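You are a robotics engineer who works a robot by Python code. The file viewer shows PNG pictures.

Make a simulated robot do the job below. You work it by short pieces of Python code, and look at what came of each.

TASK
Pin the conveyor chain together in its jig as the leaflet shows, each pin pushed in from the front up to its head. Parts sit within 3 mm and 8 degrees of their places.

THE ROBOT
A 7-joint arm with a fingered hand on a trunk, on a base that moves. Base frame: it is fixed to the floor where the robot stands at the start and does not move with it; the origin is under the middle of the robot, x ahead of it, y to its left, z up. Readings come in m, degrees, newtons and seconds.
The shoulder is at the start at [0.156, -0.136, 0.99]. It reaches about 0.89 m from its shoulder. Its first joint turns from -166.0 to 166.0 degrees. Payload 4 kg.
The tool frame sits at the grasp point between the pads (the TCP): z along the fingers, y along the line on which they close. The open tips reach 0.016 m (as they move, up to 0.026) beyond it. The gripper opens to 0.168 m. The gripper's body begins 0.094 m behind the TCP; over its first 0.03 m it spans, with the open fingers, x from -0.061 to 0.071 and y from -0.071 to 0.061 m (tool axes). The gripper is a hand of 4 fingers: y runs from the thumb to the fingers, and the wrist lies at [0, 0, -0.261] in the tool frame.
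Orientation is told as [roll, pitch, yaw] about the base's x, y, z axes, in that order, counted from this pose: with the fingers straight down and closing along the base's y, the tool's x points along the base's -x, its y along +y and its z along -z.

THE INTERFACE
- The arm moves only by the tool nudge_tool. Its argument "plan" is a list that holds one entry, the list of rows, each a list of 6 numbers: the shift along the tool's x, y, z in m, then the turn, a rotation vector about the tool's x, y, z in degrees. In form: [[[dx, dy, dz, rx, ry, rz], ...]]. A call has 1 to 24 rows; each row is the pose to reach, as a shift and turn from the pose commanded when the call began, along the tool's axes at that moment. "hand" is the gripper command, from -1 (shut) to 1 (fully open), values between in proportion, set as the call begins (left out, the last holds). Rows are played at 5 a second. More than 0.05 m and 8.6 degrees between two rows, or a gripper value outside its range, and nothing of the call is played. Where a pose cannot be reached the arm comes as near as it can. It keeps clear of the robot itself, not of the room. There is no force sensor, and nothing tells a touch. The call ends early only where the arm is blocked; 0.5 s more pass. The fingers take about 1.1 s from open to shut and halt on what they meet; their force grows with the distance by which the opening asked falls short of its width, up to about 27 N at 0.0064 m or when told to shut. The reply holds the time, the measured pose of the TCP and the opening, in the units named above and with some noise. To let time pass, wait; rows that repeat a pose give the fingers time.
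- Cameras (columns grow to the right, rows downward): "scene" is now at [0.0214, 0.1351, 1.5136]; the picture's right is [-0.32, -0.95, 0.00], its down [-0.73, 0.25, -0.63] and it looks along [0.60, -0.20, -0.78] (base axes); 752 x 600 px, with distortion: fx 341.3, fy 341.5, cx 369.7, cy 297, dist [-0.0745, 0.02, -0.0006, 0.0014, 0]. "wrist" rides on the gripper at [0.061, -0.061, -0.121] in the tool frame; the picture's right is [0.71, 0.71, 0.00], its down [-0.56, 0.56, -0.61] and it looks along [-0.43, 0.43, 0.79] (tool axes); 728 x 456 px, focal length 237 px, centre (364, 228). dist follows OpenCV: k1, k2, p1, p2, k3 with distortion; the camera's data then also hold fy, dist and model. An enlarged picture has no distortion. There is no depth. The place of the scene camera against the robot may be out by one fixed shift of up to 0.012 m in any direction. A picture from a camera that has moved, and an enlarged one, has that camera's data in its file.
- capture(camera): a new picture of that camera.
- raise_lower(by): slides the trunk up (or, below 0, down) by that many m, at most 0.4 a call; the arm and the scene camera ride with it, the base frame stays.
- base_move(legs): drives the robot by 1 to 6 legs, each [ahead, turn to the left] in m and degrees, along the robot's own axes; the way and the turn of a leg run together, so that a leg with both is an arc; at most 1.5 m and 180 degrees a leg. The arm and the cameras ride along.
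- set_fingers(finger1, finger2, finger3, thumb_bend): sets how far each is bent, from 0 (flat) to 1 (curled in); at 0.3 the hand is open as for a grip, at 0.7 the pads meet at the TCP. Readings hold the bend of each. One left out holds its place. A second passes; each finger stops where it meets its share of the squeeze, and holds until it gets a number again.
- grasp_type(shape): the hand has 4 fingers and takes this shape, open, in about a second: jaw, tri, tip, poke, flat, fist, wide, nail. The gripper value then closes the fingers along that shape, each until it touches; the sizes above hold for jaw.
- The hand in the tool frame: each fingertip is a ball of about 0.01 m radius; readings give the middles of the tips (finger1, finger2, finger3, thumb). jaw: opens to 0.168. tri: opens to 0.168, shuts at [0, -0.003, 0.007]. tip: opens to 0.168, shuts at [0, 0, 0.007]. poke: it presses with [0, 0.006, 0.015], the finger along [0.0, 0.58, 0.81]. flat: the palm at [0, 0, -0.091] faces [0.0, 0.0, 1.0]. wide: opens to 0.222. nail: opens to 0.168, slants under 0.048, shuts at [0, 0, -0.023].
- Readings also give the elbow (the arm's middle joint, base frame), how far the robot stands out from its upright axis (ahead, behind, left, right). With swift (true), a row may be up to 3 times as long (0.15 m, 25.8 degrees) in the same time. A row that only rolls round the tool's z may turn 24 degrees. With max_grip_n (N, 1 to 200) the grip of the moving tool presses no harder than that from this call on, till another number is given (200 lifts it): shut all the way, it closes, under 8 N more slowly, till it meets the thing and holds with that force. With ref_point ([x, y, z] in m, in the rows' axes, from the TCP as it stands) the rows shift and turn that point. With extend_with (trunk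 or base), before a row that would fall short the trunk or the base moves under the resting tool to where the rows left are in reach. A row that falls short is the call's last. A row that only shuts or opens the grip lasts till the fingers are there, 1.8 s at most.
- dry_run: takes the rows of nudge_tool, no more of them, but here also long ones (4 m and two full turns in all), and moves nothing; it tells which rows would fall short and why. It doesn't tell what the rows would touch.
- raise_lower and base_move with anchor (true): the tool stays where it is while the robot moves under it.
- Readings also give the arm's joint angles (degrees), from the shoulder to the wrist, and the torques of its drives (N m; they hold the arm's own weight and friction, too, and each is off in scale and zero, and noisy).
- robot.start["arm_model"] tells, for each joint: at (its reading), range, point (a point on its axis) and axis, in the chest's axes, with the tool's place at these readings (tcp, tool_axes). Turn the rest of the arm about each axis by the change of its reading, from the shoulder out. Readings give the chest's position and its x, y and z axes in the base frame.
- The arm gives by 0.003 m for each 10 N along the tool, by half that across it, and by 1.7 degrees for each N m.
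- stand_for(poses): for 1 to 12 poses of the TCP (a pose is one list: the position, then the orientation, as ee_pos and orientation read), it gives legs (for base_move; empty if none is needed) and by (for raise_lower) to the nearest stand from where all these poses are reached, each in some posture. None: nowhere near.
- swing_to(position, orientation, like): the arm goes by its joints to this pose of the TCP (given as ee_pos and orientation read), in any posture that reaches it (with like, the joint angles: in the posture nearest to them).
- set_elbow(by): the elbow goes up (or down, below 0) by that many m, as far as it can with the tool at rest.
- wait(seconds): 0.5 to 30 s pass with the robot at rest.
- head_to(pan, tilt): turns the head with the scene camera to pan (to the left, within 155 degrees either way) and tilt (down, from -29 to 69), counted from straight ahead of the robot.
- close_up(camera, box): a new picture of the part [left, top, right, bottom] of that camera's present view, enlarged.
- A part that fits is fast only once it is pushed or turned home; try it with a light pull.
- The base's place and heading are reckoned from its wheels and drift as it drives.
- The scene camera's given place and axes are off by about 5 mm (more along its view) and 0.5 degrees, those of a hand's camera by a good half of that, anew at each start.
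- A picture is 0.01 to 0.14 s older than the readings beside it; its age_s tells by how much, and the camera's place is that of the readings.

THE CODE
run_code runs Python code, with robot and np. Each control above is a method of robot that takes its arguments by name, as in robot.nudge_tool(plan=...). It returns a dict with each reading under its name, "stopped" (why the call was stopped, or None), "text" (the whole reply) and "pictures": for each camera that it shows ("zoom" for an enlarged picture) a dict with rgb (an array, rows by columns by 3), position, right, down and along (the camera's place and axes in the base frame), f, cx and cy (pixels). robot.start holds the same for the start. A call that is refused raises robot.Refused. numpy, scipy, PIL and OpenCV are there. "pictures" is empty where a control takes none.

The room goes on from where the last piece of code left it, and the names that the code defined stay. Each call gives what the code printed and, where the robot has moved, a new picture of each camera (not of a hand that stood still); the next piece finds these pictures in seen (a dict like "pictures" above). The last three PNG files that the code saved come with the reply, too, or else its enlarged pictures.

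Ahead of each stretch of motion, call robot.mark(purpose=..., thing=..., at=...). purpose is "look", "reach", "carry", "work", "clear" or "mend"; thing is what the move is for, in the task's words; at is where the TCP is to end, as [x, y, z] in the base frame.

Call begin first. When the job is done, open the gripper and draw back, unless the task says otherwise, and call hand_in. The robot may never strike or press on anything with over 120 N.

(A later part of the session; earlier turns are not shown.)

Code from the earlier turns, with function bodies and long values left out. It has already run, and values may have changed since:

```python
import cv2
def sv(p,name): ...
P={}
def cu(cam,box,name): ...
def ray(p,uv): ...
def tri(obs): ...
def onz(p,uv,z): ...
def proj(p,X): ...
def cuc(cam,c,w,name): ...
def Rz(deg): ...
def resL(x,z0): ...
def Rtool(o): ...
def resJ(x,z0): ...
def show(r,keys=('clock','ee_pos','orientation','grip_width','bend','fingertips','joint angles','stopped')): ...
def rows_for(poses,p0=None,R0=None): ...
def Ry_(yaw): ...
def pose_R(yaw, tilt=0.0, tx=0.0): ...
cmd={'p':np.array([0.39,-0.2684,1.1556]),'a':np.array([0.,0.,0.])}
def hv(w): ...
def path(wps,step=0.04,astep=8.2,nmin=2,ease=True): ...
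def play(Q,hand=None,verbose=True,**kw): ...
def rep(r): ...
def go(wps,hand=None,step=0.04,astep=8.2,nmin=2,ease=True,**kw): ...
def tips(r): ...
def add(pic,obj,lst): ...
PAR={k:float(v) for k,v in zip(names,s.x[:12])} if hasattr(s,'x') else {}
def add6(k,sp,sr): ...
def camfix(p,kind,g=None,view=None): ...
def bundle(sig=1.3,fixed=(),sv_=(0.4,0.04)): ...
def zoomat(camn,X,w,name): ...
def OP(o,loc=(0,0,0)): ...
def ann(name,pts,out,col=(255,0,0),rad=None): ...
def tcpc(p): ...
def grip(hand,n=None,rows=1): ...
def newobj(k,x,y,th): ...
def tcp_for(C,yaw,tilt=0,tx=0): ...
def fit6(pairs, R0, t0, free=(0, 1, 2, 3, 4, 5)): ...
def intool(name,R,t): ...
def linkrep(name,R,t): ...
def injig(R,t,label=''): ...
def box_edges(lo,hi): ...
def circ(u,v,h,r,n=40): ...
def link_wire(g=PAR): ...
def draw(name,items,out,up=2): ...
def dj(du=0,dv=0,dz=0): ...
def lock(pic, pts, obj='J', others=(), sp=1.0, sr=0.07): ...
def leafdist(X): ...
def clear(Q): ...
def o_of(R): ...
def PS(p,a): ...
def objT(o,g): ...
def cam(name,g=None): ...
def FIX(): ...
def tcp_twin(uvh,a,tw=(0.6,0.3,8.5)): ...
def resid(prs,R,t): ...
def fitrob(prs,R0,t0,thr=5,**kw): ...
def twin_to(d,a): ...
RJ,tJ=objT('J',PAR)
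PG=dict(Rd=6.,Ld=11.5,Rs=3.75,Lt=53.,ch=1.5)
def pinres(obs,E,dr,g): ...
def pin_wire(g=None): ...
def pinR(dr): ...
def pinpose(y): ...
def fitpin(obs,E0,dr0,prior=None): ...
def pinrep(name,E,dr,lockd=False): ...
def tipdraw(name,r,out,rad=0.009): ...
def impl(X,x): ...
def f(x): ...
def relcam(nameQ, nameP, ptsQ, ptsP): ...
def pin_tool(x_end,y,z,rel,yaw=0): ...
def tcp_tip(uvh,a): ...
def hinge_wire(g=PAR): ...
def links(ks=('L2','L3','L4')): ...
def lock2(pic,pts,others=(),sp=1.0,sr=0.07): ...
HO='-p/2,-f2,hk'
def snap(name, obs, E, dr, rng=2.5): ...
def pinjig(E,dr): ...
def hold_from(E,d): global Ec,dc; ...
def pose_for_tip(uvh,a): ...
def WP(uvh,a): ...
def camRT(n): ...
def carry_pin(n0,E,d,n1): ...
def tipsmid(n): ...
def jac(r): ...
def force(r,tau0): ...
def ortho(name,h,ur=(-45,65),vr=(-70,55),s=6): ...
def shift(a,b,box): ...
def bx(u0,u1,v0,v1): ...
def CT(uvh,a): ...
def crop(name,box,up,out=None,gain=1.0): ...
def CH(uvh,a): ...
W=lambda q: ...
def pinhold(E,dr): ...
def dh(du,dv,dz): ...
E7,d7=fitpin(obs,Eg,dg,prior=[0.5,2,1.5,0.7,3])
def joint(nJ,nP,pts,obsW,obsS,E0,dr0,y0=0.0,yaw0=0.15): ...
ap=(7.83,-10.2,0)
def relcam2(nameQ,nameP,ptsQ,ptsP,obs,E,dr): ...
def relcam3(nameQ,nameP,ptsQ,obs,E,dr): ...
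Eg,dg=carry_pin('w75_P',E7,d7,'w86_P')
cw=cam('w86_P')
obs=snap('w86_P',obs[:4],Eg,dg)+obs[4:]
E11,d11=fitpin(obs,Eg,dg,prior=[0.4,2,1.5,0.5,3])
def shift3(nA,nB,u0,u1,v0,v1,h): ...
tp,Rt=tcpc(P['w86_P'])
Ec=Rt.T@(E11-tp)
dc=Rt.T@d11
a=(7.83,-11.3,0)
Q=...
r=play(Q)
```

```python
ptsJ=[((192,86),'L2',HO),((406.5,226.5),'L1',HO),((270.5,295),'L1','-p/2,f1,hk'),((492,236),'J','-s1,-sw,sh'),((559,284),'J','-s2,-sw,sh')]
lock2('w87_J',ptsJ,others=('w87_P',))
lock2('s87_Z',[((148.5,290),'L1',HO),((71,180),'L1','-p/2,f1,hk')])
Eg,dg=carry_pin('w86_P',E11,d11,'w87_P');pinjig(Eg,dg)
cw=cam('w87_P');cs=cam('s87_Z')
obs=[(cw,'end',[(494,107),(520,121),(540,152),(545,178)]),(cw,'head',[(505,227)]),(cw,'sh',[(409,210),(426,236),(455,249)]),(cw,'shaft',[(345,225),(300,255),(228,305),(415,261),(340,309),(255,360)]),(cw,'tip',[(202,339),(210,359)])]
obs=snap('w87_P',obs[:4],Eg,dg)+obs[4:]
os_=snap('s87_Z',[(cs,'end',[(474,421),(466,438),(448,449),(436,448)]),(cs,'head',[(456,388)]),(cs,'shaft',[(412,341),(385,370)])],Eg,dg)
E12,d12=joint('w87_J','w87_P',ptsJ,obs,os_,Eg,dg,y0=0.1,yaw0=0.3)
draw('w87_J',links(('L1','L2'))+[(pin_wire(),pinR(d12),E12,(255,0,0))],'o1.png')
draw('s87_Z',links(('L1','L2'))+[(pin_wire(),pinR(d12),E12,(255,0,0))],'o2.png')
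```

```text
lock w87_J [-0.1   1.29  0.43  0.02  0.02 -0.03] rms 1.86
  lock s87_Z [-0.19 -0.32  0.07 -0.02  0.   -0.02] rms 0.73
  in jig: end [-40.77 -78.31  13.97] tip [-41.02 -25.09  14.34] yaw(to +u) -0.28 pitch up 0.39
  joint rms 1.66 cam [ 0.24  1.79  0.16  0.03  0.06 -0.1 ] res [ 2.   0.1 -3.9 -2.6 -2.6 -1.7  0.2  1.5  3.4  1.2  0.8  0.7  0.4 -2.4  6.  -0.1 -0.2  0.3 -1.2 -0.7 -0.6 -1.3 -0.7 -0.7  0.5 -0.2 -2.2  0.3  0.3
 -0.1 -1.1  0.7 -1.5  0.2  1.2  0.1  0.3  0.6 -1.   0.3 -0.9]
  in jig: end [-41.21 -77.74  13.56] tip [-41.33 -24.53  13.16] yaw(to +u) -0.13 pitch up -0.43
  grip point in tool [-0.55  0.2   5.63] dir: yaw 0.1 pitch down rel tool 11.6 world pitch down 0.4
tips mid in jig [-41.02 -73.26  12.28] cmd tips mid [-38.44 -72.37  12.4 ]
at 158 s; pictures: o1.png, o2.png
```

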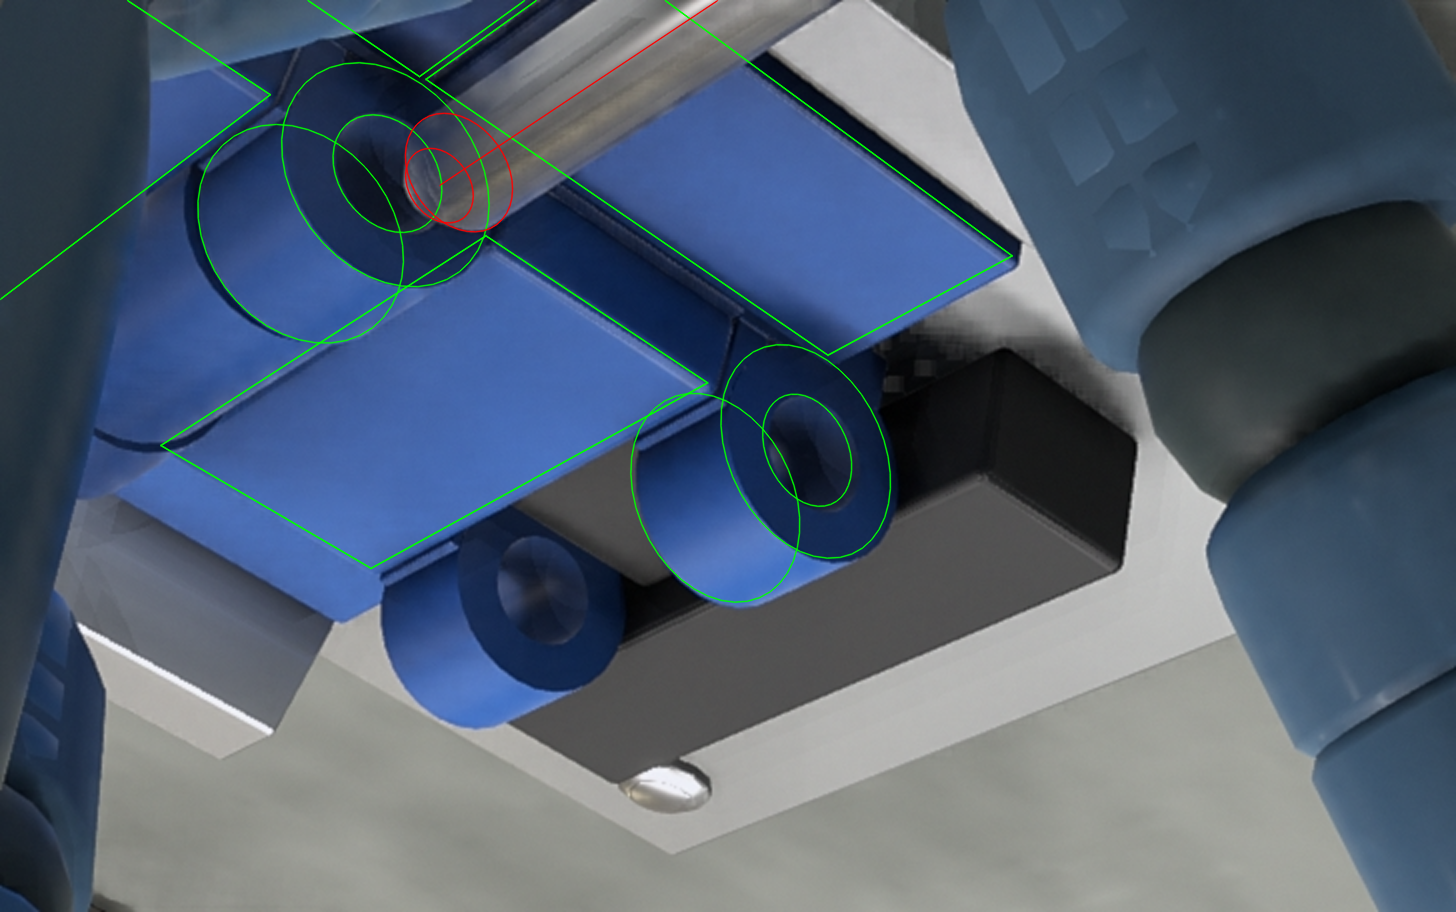

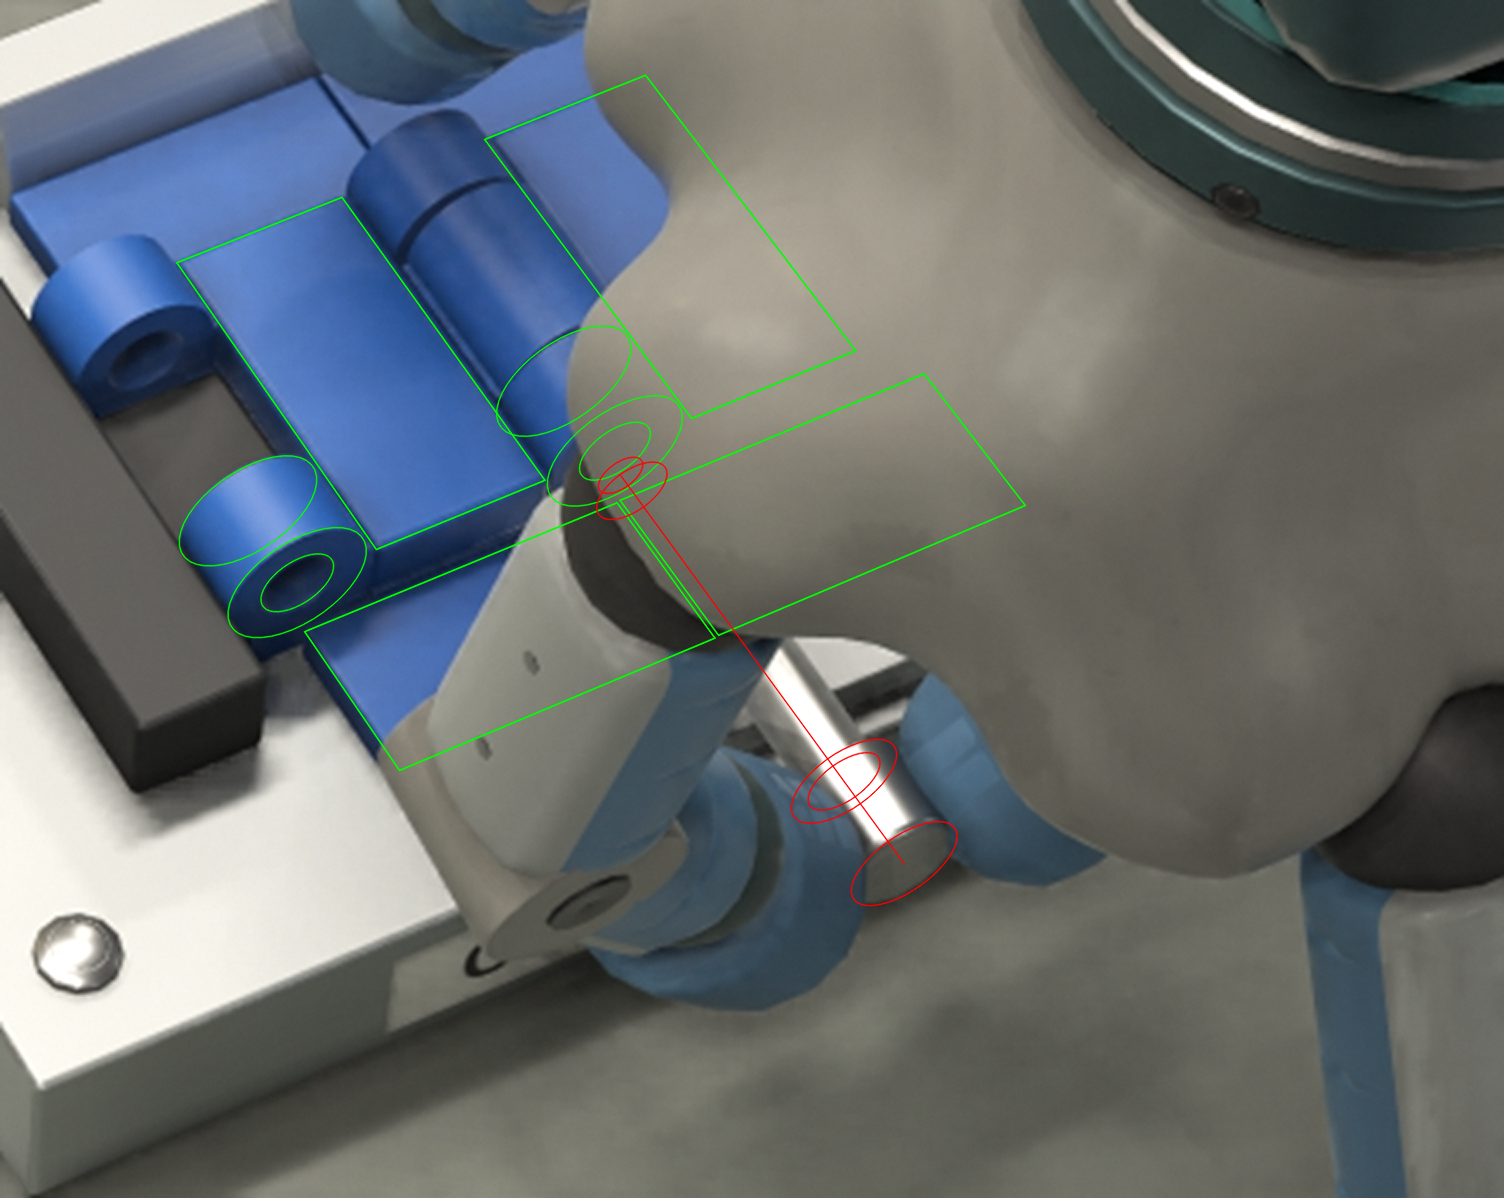

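```python
p0=cmd['p'].copy()
Q=np.array([np.r_[p0+dj(*d),a] for d in [(0.9,1.0,-1.2),(1.1,2.4,-1.6)]])
r=play(Q)
print(r['bend'],r['joint torques']);tau88=r['joint torques'];print(((tips(r)-tJ)@RJ*1000).round(1))
cu('wrist',[280,185,402,262],'w88_P')
cu('wrist',[280,228,402,305],'w88_J')
zoomat('scene',OP('J',(-39,-45,12)),64,'s88_Z')
```

```text
t 158.5 pos [0.569, -0.1258, 0.8883] ori [-0.2, -11.3, 8.0] err mm [-1.3  1.3 -0.8] err deg [-0.19 -0.03  0.13] w 0.008
  tips [0.0006, 0.0141, 0.0056] [-0.0006, -0.0115, 0.006] q [101.2, -106.4, 13.9, 119.3, -0.5, 35.5, -92.5] chest z 1.0691
[0.27, 0.68, 0.27, 0.68] [-0.18, 0.51, -10.73, -5.36, 0.05, -0.45, -0.1]
[[ -38.4 -167.7   -7.6]
 [ -52.9  -71.9   11. ]
 [ -38.2   23.8   29.9]
 [ -27.3  -70.6   11. ]]
at 159 s; pictures: scene, wrist, w88_P.png, w88_J.png, s88_Z.png
```

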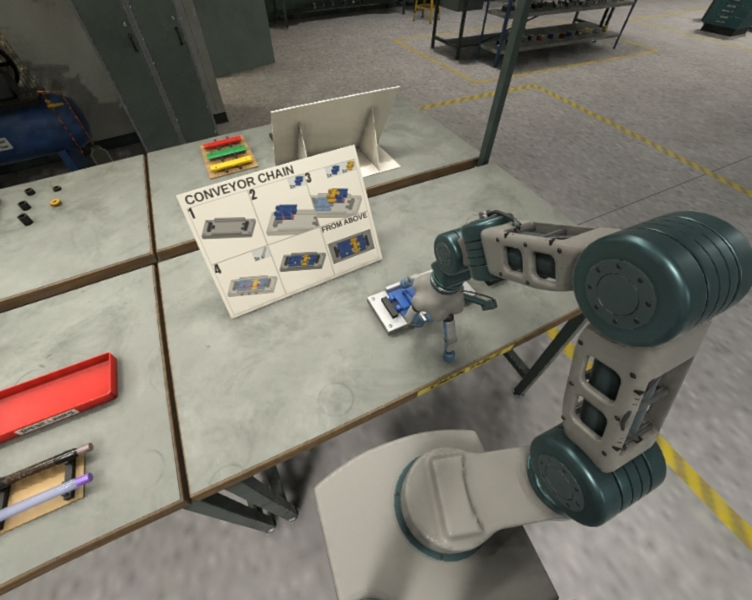

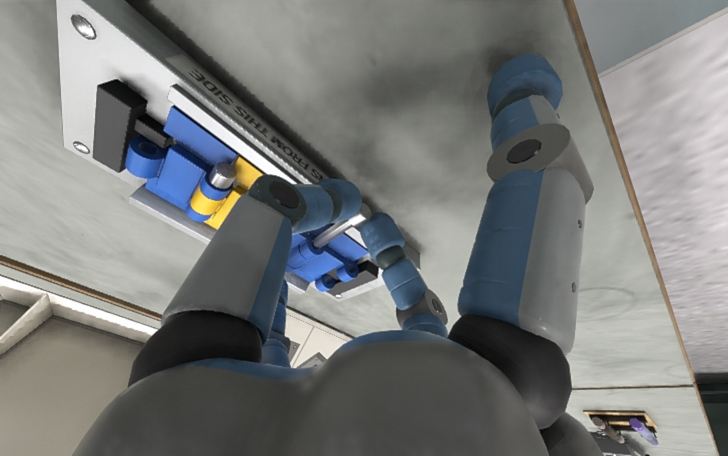

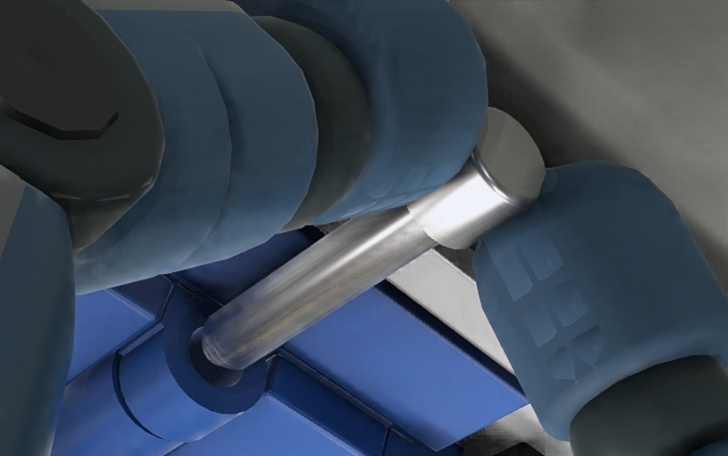

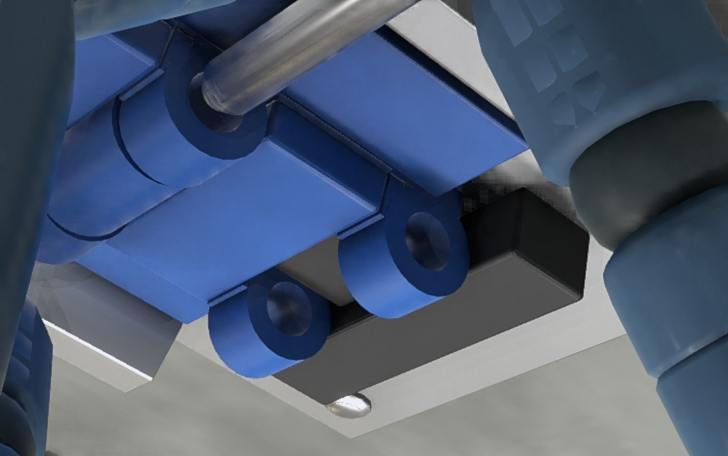

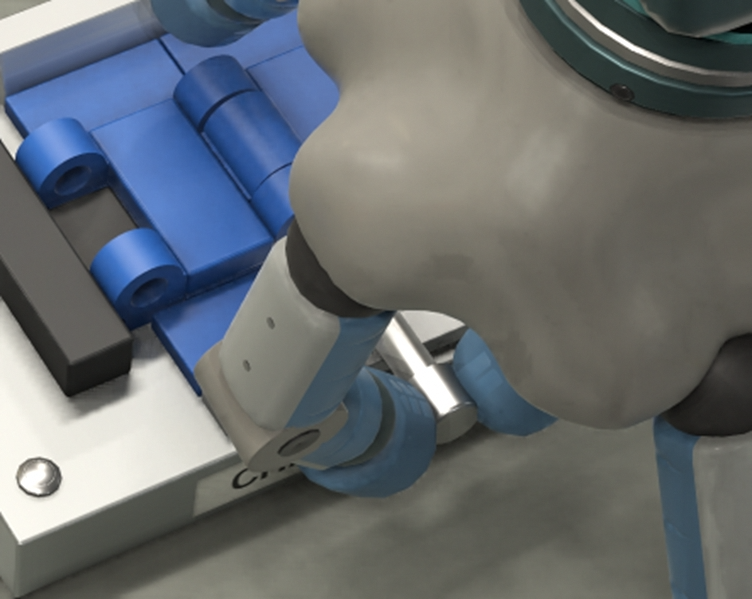

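```python
ptsJ=[((216,102.5),'L2',HO),((427.5,241),'L1',HO),((289,308.5),'L1','-p/2,f1,hk'),((515,250),'J','-s1,-sw,sh'),((582,297),'J','-s2,-sw,sh')]
lock2('w88_J',ptsJ,others=('w88_P',))
lock2('s88_Z',[((148.5,290),'L1',HO),((71,180),'L1','-p/2,f1,hk')])
Eg,dg=carry_pin('w87_P',E12,d12,'w88_P');pinjig(Eg,dg)
cs=cam('s88_Z')
os_=snap('s88_Z',[(cs,'end',[(478,413),(470,430),(452,441),(440,441)]),(cs,'head',[(460,381)]),(cs,'shaft',[(416,334),(389,363)])],Eg,dg)
E13,d13=joint('w88_J','w88_P',ptsJ,obs,os_,Eg,dg,y0=0.1,yaw0=0.3)
draw('w88_J',links(('L1','L2'))+[(pin_wire(),pinR(d13),E13,(255,0,0))],'o1.png')
```

```text
lock w88_J [-0.84 -0.34 -0.07  0.03  0.04 -0.04] rms 1.6
  lock s88_Z [-0.16 -0.3   0.08 -0.02 -0.   -0.02] rms 0.73
  in jig: end [-38.06 -75.99  11.99] tip [-38.25 -22.77  11.67] yaw(to +u) -0.2 pitch up -0.34
  joint rms 1.63 cam [-0.68  0.17 -0.37  0.04  0.06 -0.15] res [ 0.3 -0.6 -2.3 -2.1 -0.9 -1.3  0.1  2.8  3.   3.2  1.   0.9  0.7 -2.1  6.3  0.2  0.1  0.6 -1.1 -0.6 -0.4 -1.2 -0.6 -0.7  0.7  0.  -2.5  0.5  0.4
  0.3 -1.6  0.3 -1.4 -0.5  0.1 -0.2  0.4  0.6 -1.5  0.9 -1.5]
  in jig: end [-38.64 -75.37  11.26] tip [-38.67 -22.15  11.08] yaw(to +u) -0.03 pitch up -0.2
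  grip point in tool [-0.83  0.36  6.08] dir: yaw 0.0 pitch down rel tool 11.5 world pitch down 0.2
tips mid in jig [-38.28 -71.25  10.38] cmd tips mid [-37.34 -69.97  10.8 ]
at 159 s; pictures: o1.png
```

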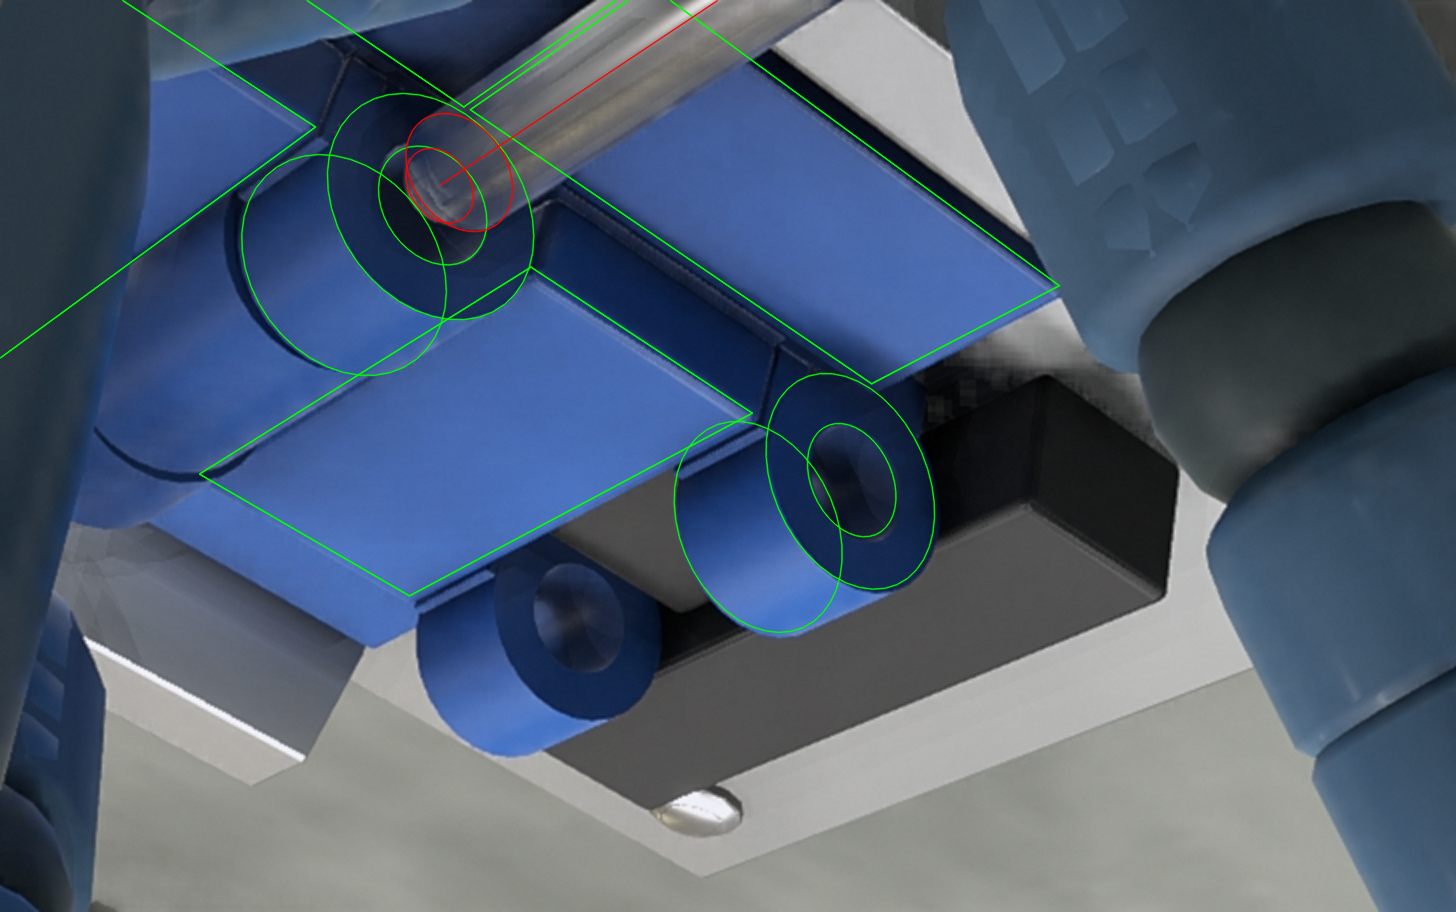

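```python
p0=cmd['p'].copy()
robot.mark(purpose='work',thing='third pin into the left hinge',at=[float(x) for x in p0+dj(-1.3,12.0,1)])
Q=np.array([np.r_[p0+dj(*d),a] for d in [(-1.1,1.2,0.5),(-1.2,3.5,0.6),(-1.3,6.5,0.7),(-1.3,9.3,0.9),(-1.3,11.2,1.2),(-1.3,12.2,1.3)]])
r=play(Q)
print(r['bend'],r['joint torques']);force(r,tau88);print(((tips(r)-tJ)@RJ*1000).round(1))
cu('wrist',[280,185,402,262],'w89_P')
cu('wrist',[280,228,402,305],'w89_J')
zoomat('scene',OP('J',(-39,-45,12)),64,'s89_Z')
```

```text
t 159.8 pos [0.5795, -0.1235, 0.8888] ori [-0.1, -11.1, 8.0] err mm [-2.7  0.7 -1.6] err deg [-0.12  0.18  0.15] w 0.0081
  tips [0.0006, 0.0141, 0.0056] [-0.0006, -0.0115, 0.006] q [99.5, -105.2, 15.1, 117.5, -0.4, 36.2, -92.1] chest z 1.0691
[0.27, 0.68, 0.27, 0.68] [-0.68, 0.53, -11.65, -6.44, 0.06, -0.93, 0.0]
force by hand on world (u,v,h) [0.  1.6 1.5] resid [-0.23  0.03 -0.05  0.03  0.02  0.01  0.1 ]
[[ -39.3 -157.1   -6.7]
 [ -53.8  -61.3   11.6]
 [ -39.1   34.5   30.1]
 [ -28.2  -59.9   11.4]]
at 160 s; pictures: scene, wrist, w89_P.png, w89_J.png, s89_Z.png
```

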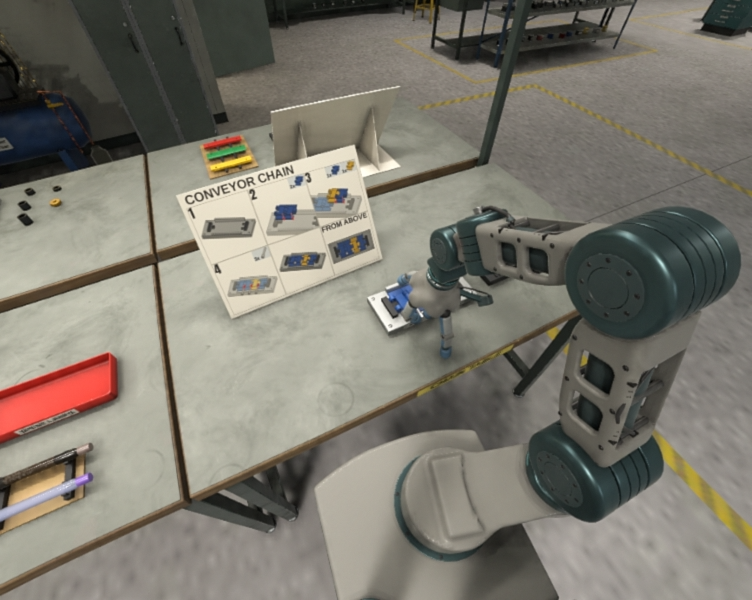

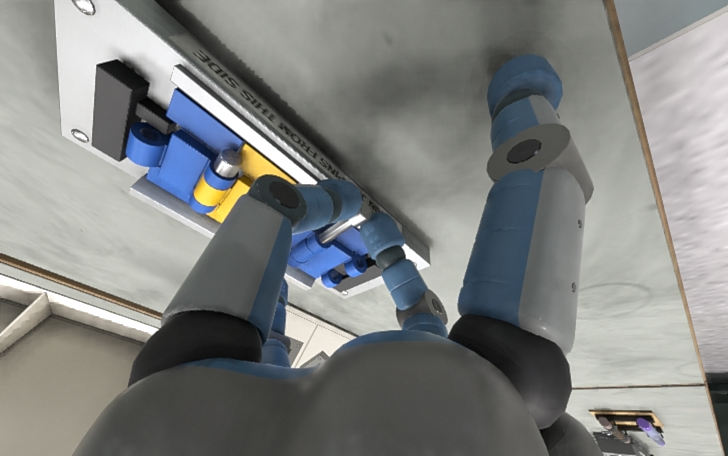

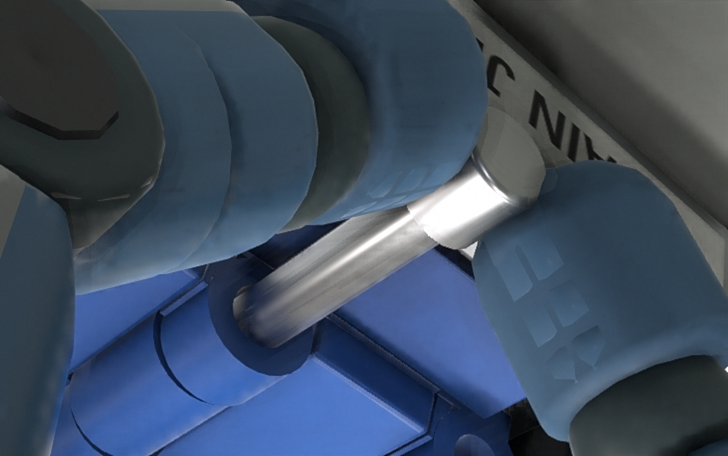

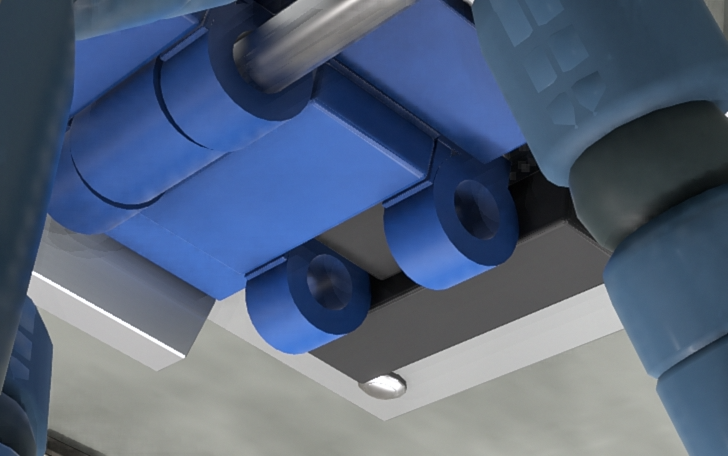

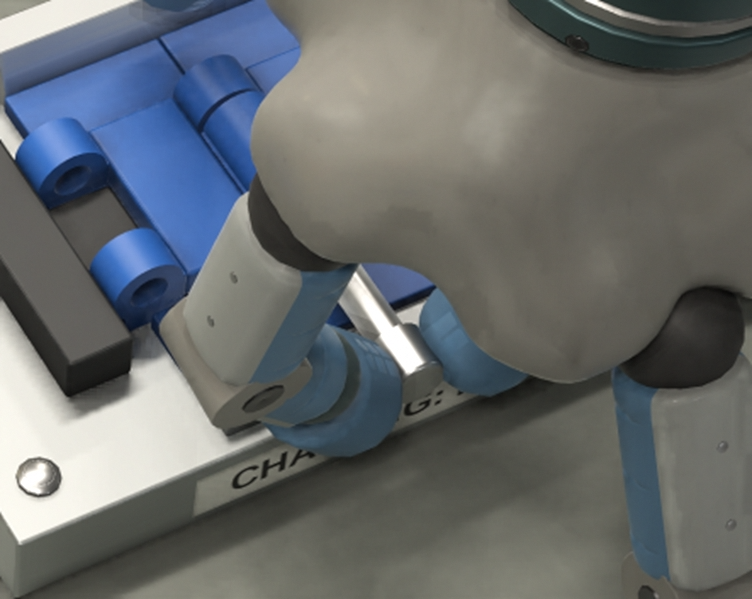

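```python
c0=(RJ.T@(cmd['p']+cmd['R']@[0,0,0.0068]-tJ)*1000).round(2);print(c0)
u=-38.9
robot.mark(purpose='reach',thing="third pin's head, to push it",at=[float(x) for x in CT((u,-77,8.2),ap)[:3]])
Q=np.array([CT((-38.7,-59.0,12.0),a),CT((-38.7,-60.5,11.9),a),CT((u,-66,11.0),(7.83,-11.0,0)),CT((u,-73.3,9.3),(7.83,-10.4,0)),CT((u,-77.0,8.2),ap)])
r=play(Q,hand=hv(0.022))
print(r['joint torques'],r['bend']);print(((tips(r)-tJ)@RJ*1000).round(1))
cu('wrist',[280,185,402,262],'w90_P')
cu('wrist',[280,228,402,305],'w90_J')
zoomat('scene',OP('J',(-39,-45,12)),64,'s90_Z')
```

```text
[-38.64 -57.77  12.1 ]
t 161.3 pos [0.5612, -0.1263, 0.8865] ori [-0.3, -10.5, 8.0] err mm [-2.1  0.2 -0. ] err deg [-0.25 -0.34  0.12] w 0.0219
  tips [0.0, 0.021, 0.0062] [0.0001, -0.0201, 0.0078] q [100.8, -106.3, 13.5, 120.6, -0.2, 35.4, -92.4] chest z 1.0691
[-0.31, 0.42, -10.46, -5.34, 0.04, -0.23, -0.05] [0.06, 0.65, 0.05, 0.65]
[[ -39.5 -201.8    3.7]
 [ -60.4  -79.1    8.7]
 [ -39.4   38.6   49.3]
 [ -19.3  -78.9    7.3]]
at 161 s; pictures: scene, wrist, w90_P.png, w90_J.png, s90_Z.png
```

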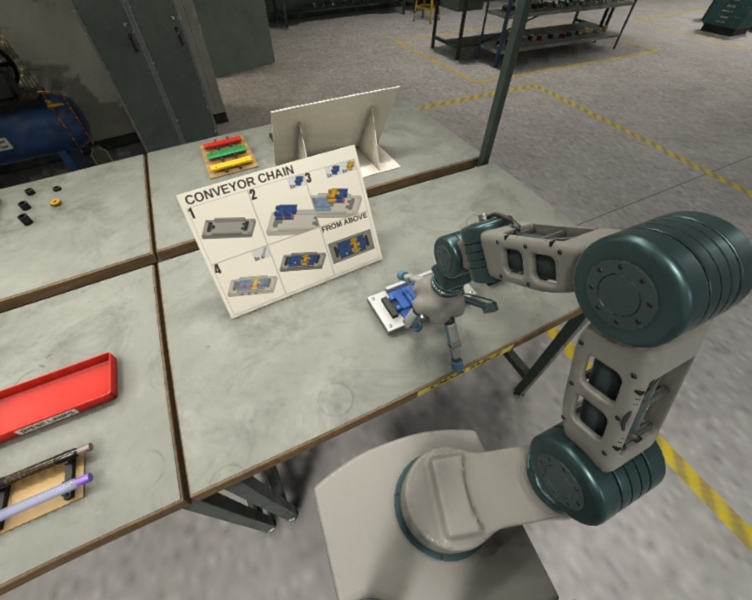

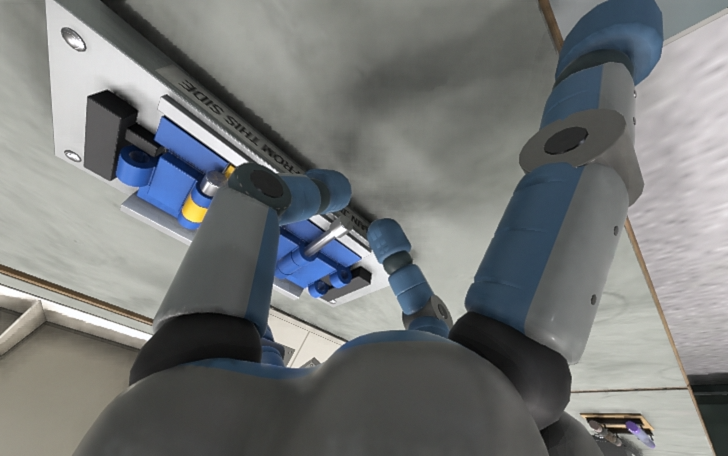

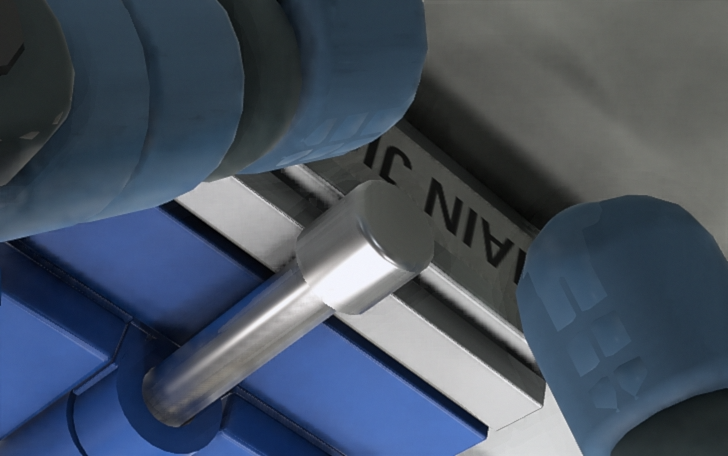

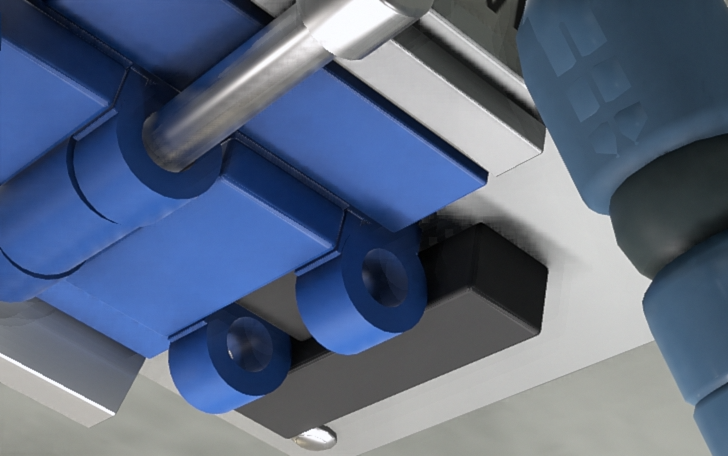

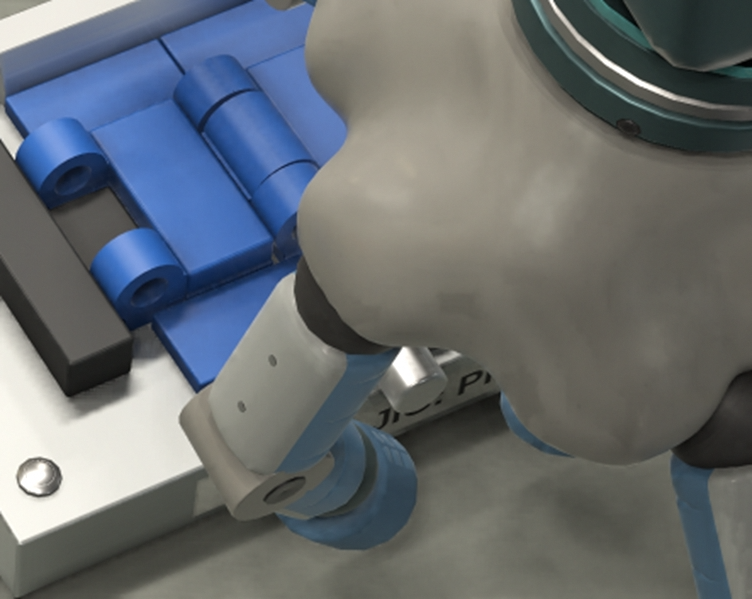

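```python
u=-39.0
robot.mark(purpose='work',thing='push the third pin in up to its head',at=[float(x) for x in CT((u,-38.5,14.6),ap)[:3]])
Q=np.array([CT(x,ap) for x in [(u,-76.9,8.2),(u,-76.5,8.2),(u,-75.3,8.2),(u,-72.3,8.2),(u,-69.0,8.5),(u,-67.8,10.6),(u,-66.6,12.7),(u,-64.8,14.1),(u,-62,14.9)]])
r=play(Q,hand=-1,max_grip_n=8)
print(r['joint torques'],r['bend']);print(((tips(r)-tJ)@RJ*1000).round(1));F=force(r,tau88)
cu('wrist',[280,185,402,262],'w91_P')
zoomat('scene',OP('J',(-39,-45,12)),64,'s91_Z')
if F[1]<2.5:
    Q=np.array([CT(x,ap) for x in [(u,-58,15.1),(u,-52.5,15.1),(u,-47,15.0),(u,-42.5,14.9),(u,-39,14.7),(u,-36.5,14.6)]])
    r=play(Q)
    print(r['joint torques'],r['bend']);print(((tips(r)-tJ)@RJ*1000).round(1));F=force(r,tau88)
    cu('wrist',[280,185,402,262],'w92_P')
    zoomat('scene',OP('J',(-39,-30,12)),64,'s92_Z')
```

```text
t 164.2 pos [0.5779, -0.1238, 0.892] ori [-0.3, -10.4, 8.0] err mm [-0.2  0.6 -1.2] err deg [-0.26 -0.24  0.12] w 0.0001
  tips [0.0002, 0.0076, 0.0071] [-0.0006, -0.0073, 0.0074] q [98.6, -104.4, 14.4, 117.8, -0.2, 37.4, -92.2] chest z 1.0691
[0.48, -0.16, -11.37, -4.97, 0.04, -0.4, -0.04] [0.23, 0.7, 0.23, 0.7]
[[ -39.6 -164.4    0.2]
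 [ -47.2  -62.3   13.3]
 [ -39.7   38.3   36.1]
 [ -32.3  -61.4   13.3]]
force by hand on world (u,v,h) [-0.1 -0.8  1.1] resid [ 0.56 -0.63 -0.37  0.35  0.02 -0.11  0.06]
t 166.4 pos [0.5991, -0.1209, 0.8926] ori [-0.3, -10.2, 8.0] err mm [-4.3  0.  -0.3] err deg [-0.29 -0.04  0.12] w 0.0001
  tips [0.0002, 0.0068, 0.0073] [-0.0006, -0.0073, 0.0074] q [95.2, -101.6, 17.0, 113.8, -0.1, 39.0, -91.6] chest z 1.0686
[-1.22, 0.45, -11.1, -6.82, 0.1, -1.47, -0.01] [0.27, 0.71, 0.27, 0.7]
[[ -39.1 -136.7   -0.8]
 [ -46.4  -40.9   13.7]
 [ -40.4   55.4   33.3]
 [ -32.3  -40.    13.9]]
force by hand on world (u,v,h) [ 0.1  4.2 -1. ] resid [-0.35 -0.06 -0.04  0.01  0.05  0.02  0.09]
at 166 s; pictures: scene, wrist, s91_Z.png, w92_P.png, s92_Z.png
```

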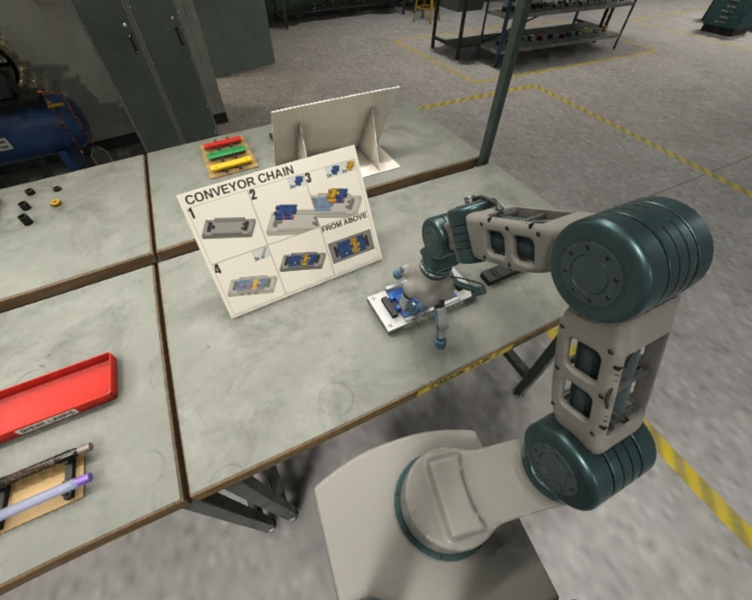

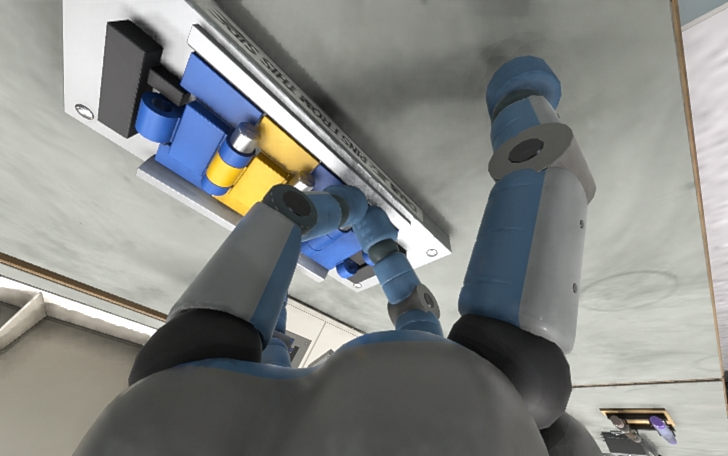

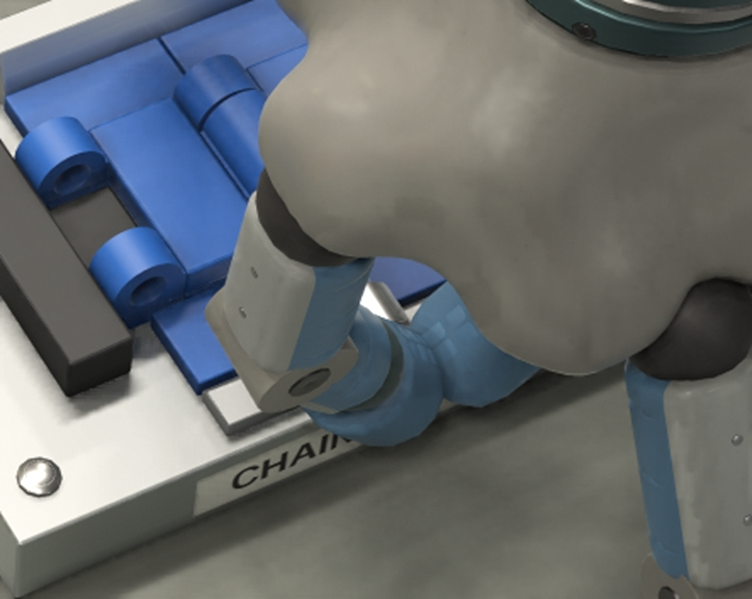

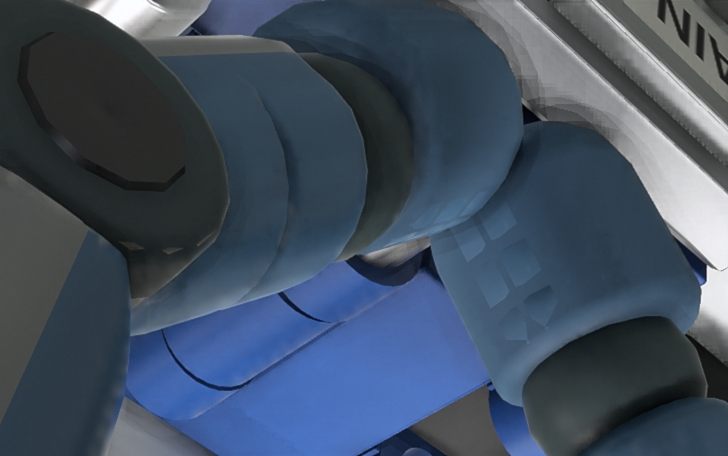

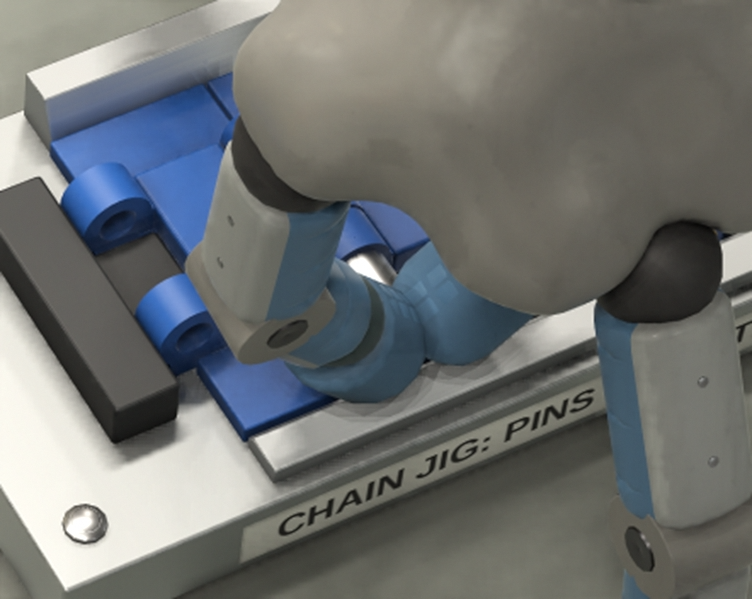

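```python
Q=np.array([CT(x,ap) for x in [(u,-33.5,14.4),(u,-31.5,14.3)]])
r=play(Q)
print(r['joint torques'],r['bend']);print(((tips(r)-tJ)@RJ*1000).round(1));F=force(r,tau88)
cu('wrist',[280,185,402,262],'w93_P')
end=CT((110,-90,150),(7.83,-6,0))
robot.mark(purpose='clear',thing='the pinned chain',at=[float(x) for x in end[:3]])
Q=np.array([CT(x,ap) for x in [(u,-39,14.7),(u,-44.5,16),(u+0.5,-48,23),(u+4,-52,42)]])
r=play(Q)
Q2=path([W(CT((-5,-65,90),(7.83,-9,0))),W(end)],step=0.04)
print(clear(Q2))
r=play(Q2,hand=1.0)
zoomat('scene',OP('J',(0,-5,10)),104,'s94_J')
zoomat('scene',OP('J',(0,-15,12)),60,'s94_Z')
```

```text
t 167.0 pos [0.6022, -0.121, 0.893] ori [-0.2, -9.8, 8.0] err mm [-6.1 -0.8  0.4] err deg [-0.25  0.37  0.14] w 0.0001
  tips [0.0002, 0.0068, 0.0073] [-0.0006, -0.0073, 0.0074] q [94.6, -101.1, 17.3, 113.2, -0.1, 39.7, -91.6] chest z 1.0698
[-2.25, 0.69, -12.0, -9.27, 0.2, -3.54, 0.01] [0.27, 0.71, 0.27, 0.7]
[[ -38.6 -133.8    0.2]
 [ -45.8  -37.8   14.1]
 [ -39.8   58.6   33. ]
 [ -31.8  -37.    14.2]]
force by hand on world (u,v,h) [ 0.7 12.4 -3.2] resid [-0.22  0.   -0.38  0.31  0.03 -0.06  0.11]
t 168.3 pos [0.5866, -0.1251, 0.9201] ori [-0.4, -10.5, 8.1] err mm [-2.   1.9 -0.2] err deg [-0.35 -0.35  0.2 ] w 0.0001
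  tips [0.0002, 0.0068, 0.0073] [-0.0006, -0.0073, 0.0074] q [96.0, -101.7, 11.4, 115.2, -0.2, 42.8, -92.2] chest z 1.0689
0.159
t 170.8 pos [0.5714, -0.2748, 1.0306] ori [0.1, -5.9, 8.0] err mm [0.2 0.9 2.2] err deg [0.08 0.11 0.18] w 0.1678
  tips [0.0002, 0.0929, 0.0072] [-0.0002, -0.0936, 0.007] q [99.3, -79.5, 10.3, 92.9, -8.9, 71.4, -109.4] chest z 1.0674
at 171 s; pictures: scene, wrist, w93_P.png, s94_J.png, s94_Z.png
```

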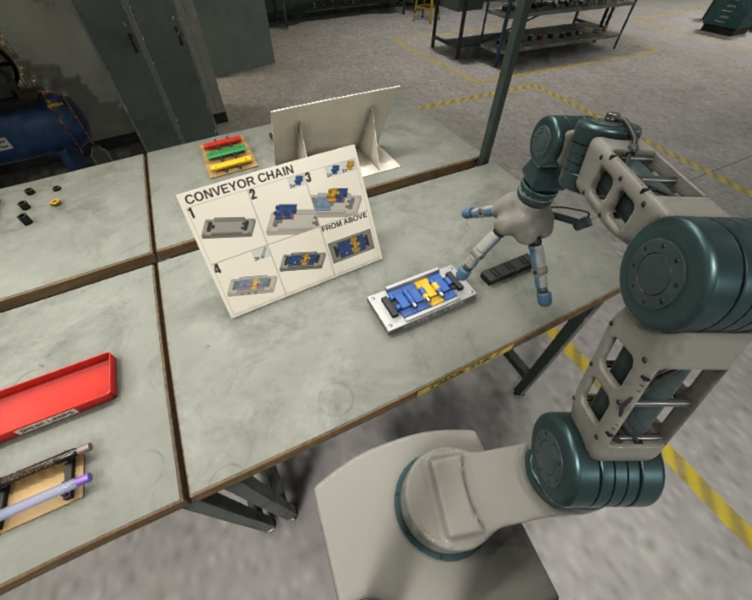

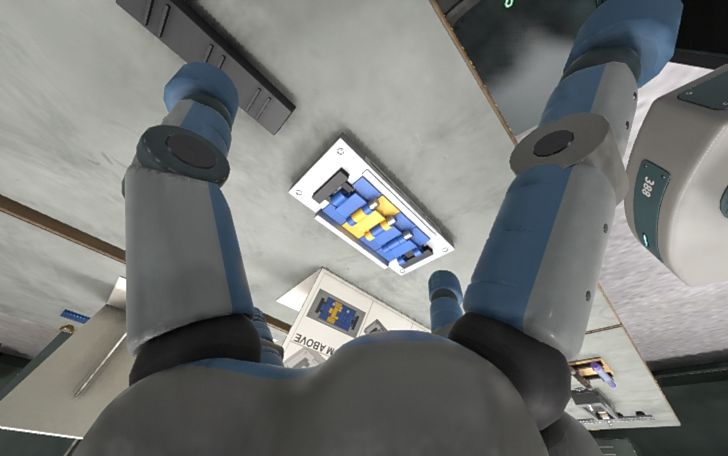

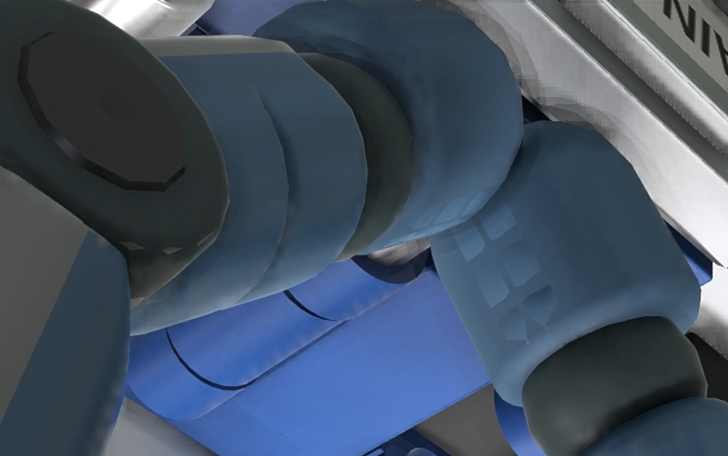

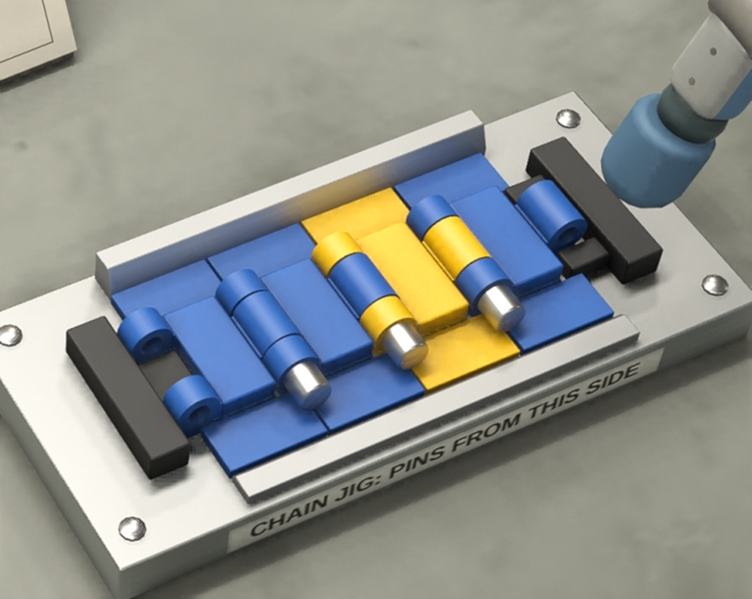

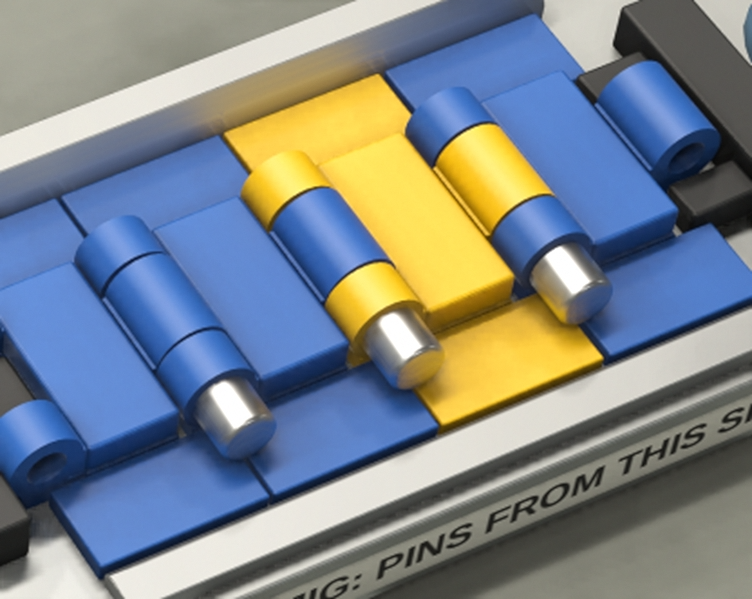

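```python
lock2('s94_J',[((568.5,118.5),'J','su,sb,0.8'),((715,284.5),'J','su,sf,0.8'),((132.5,528),'J','-su,sf,0.8'),((9,335),'J','-su,sb,0.8')],others=('s94_Z',))
dv_=RJ@np.array([0,1,0.])
nom=[(hinge_wire(),RJ,OP('J',(x,0,0)),(0,255,0)) for x in (-57.1,-19.03,19.03,57.1)]+[(pin_wire(),pinR(dv_),OP('J',(x,-31.85,11.4)),(255,0,0)) for x in (-38.07,0,38.07)]
draw('s94_J',nom,'o1.png')
cu('scene',[170,140,400,325],'s94_L')
cu('wrist',[285,125,460,280],'w94_J')
```

```text
lock s94_J [-0.54  0.38  0.49 -0.01  0.   -0.01] rms 0.4
at 171 s; pictures: o1.png, s94_L.png, w94_J.png
```

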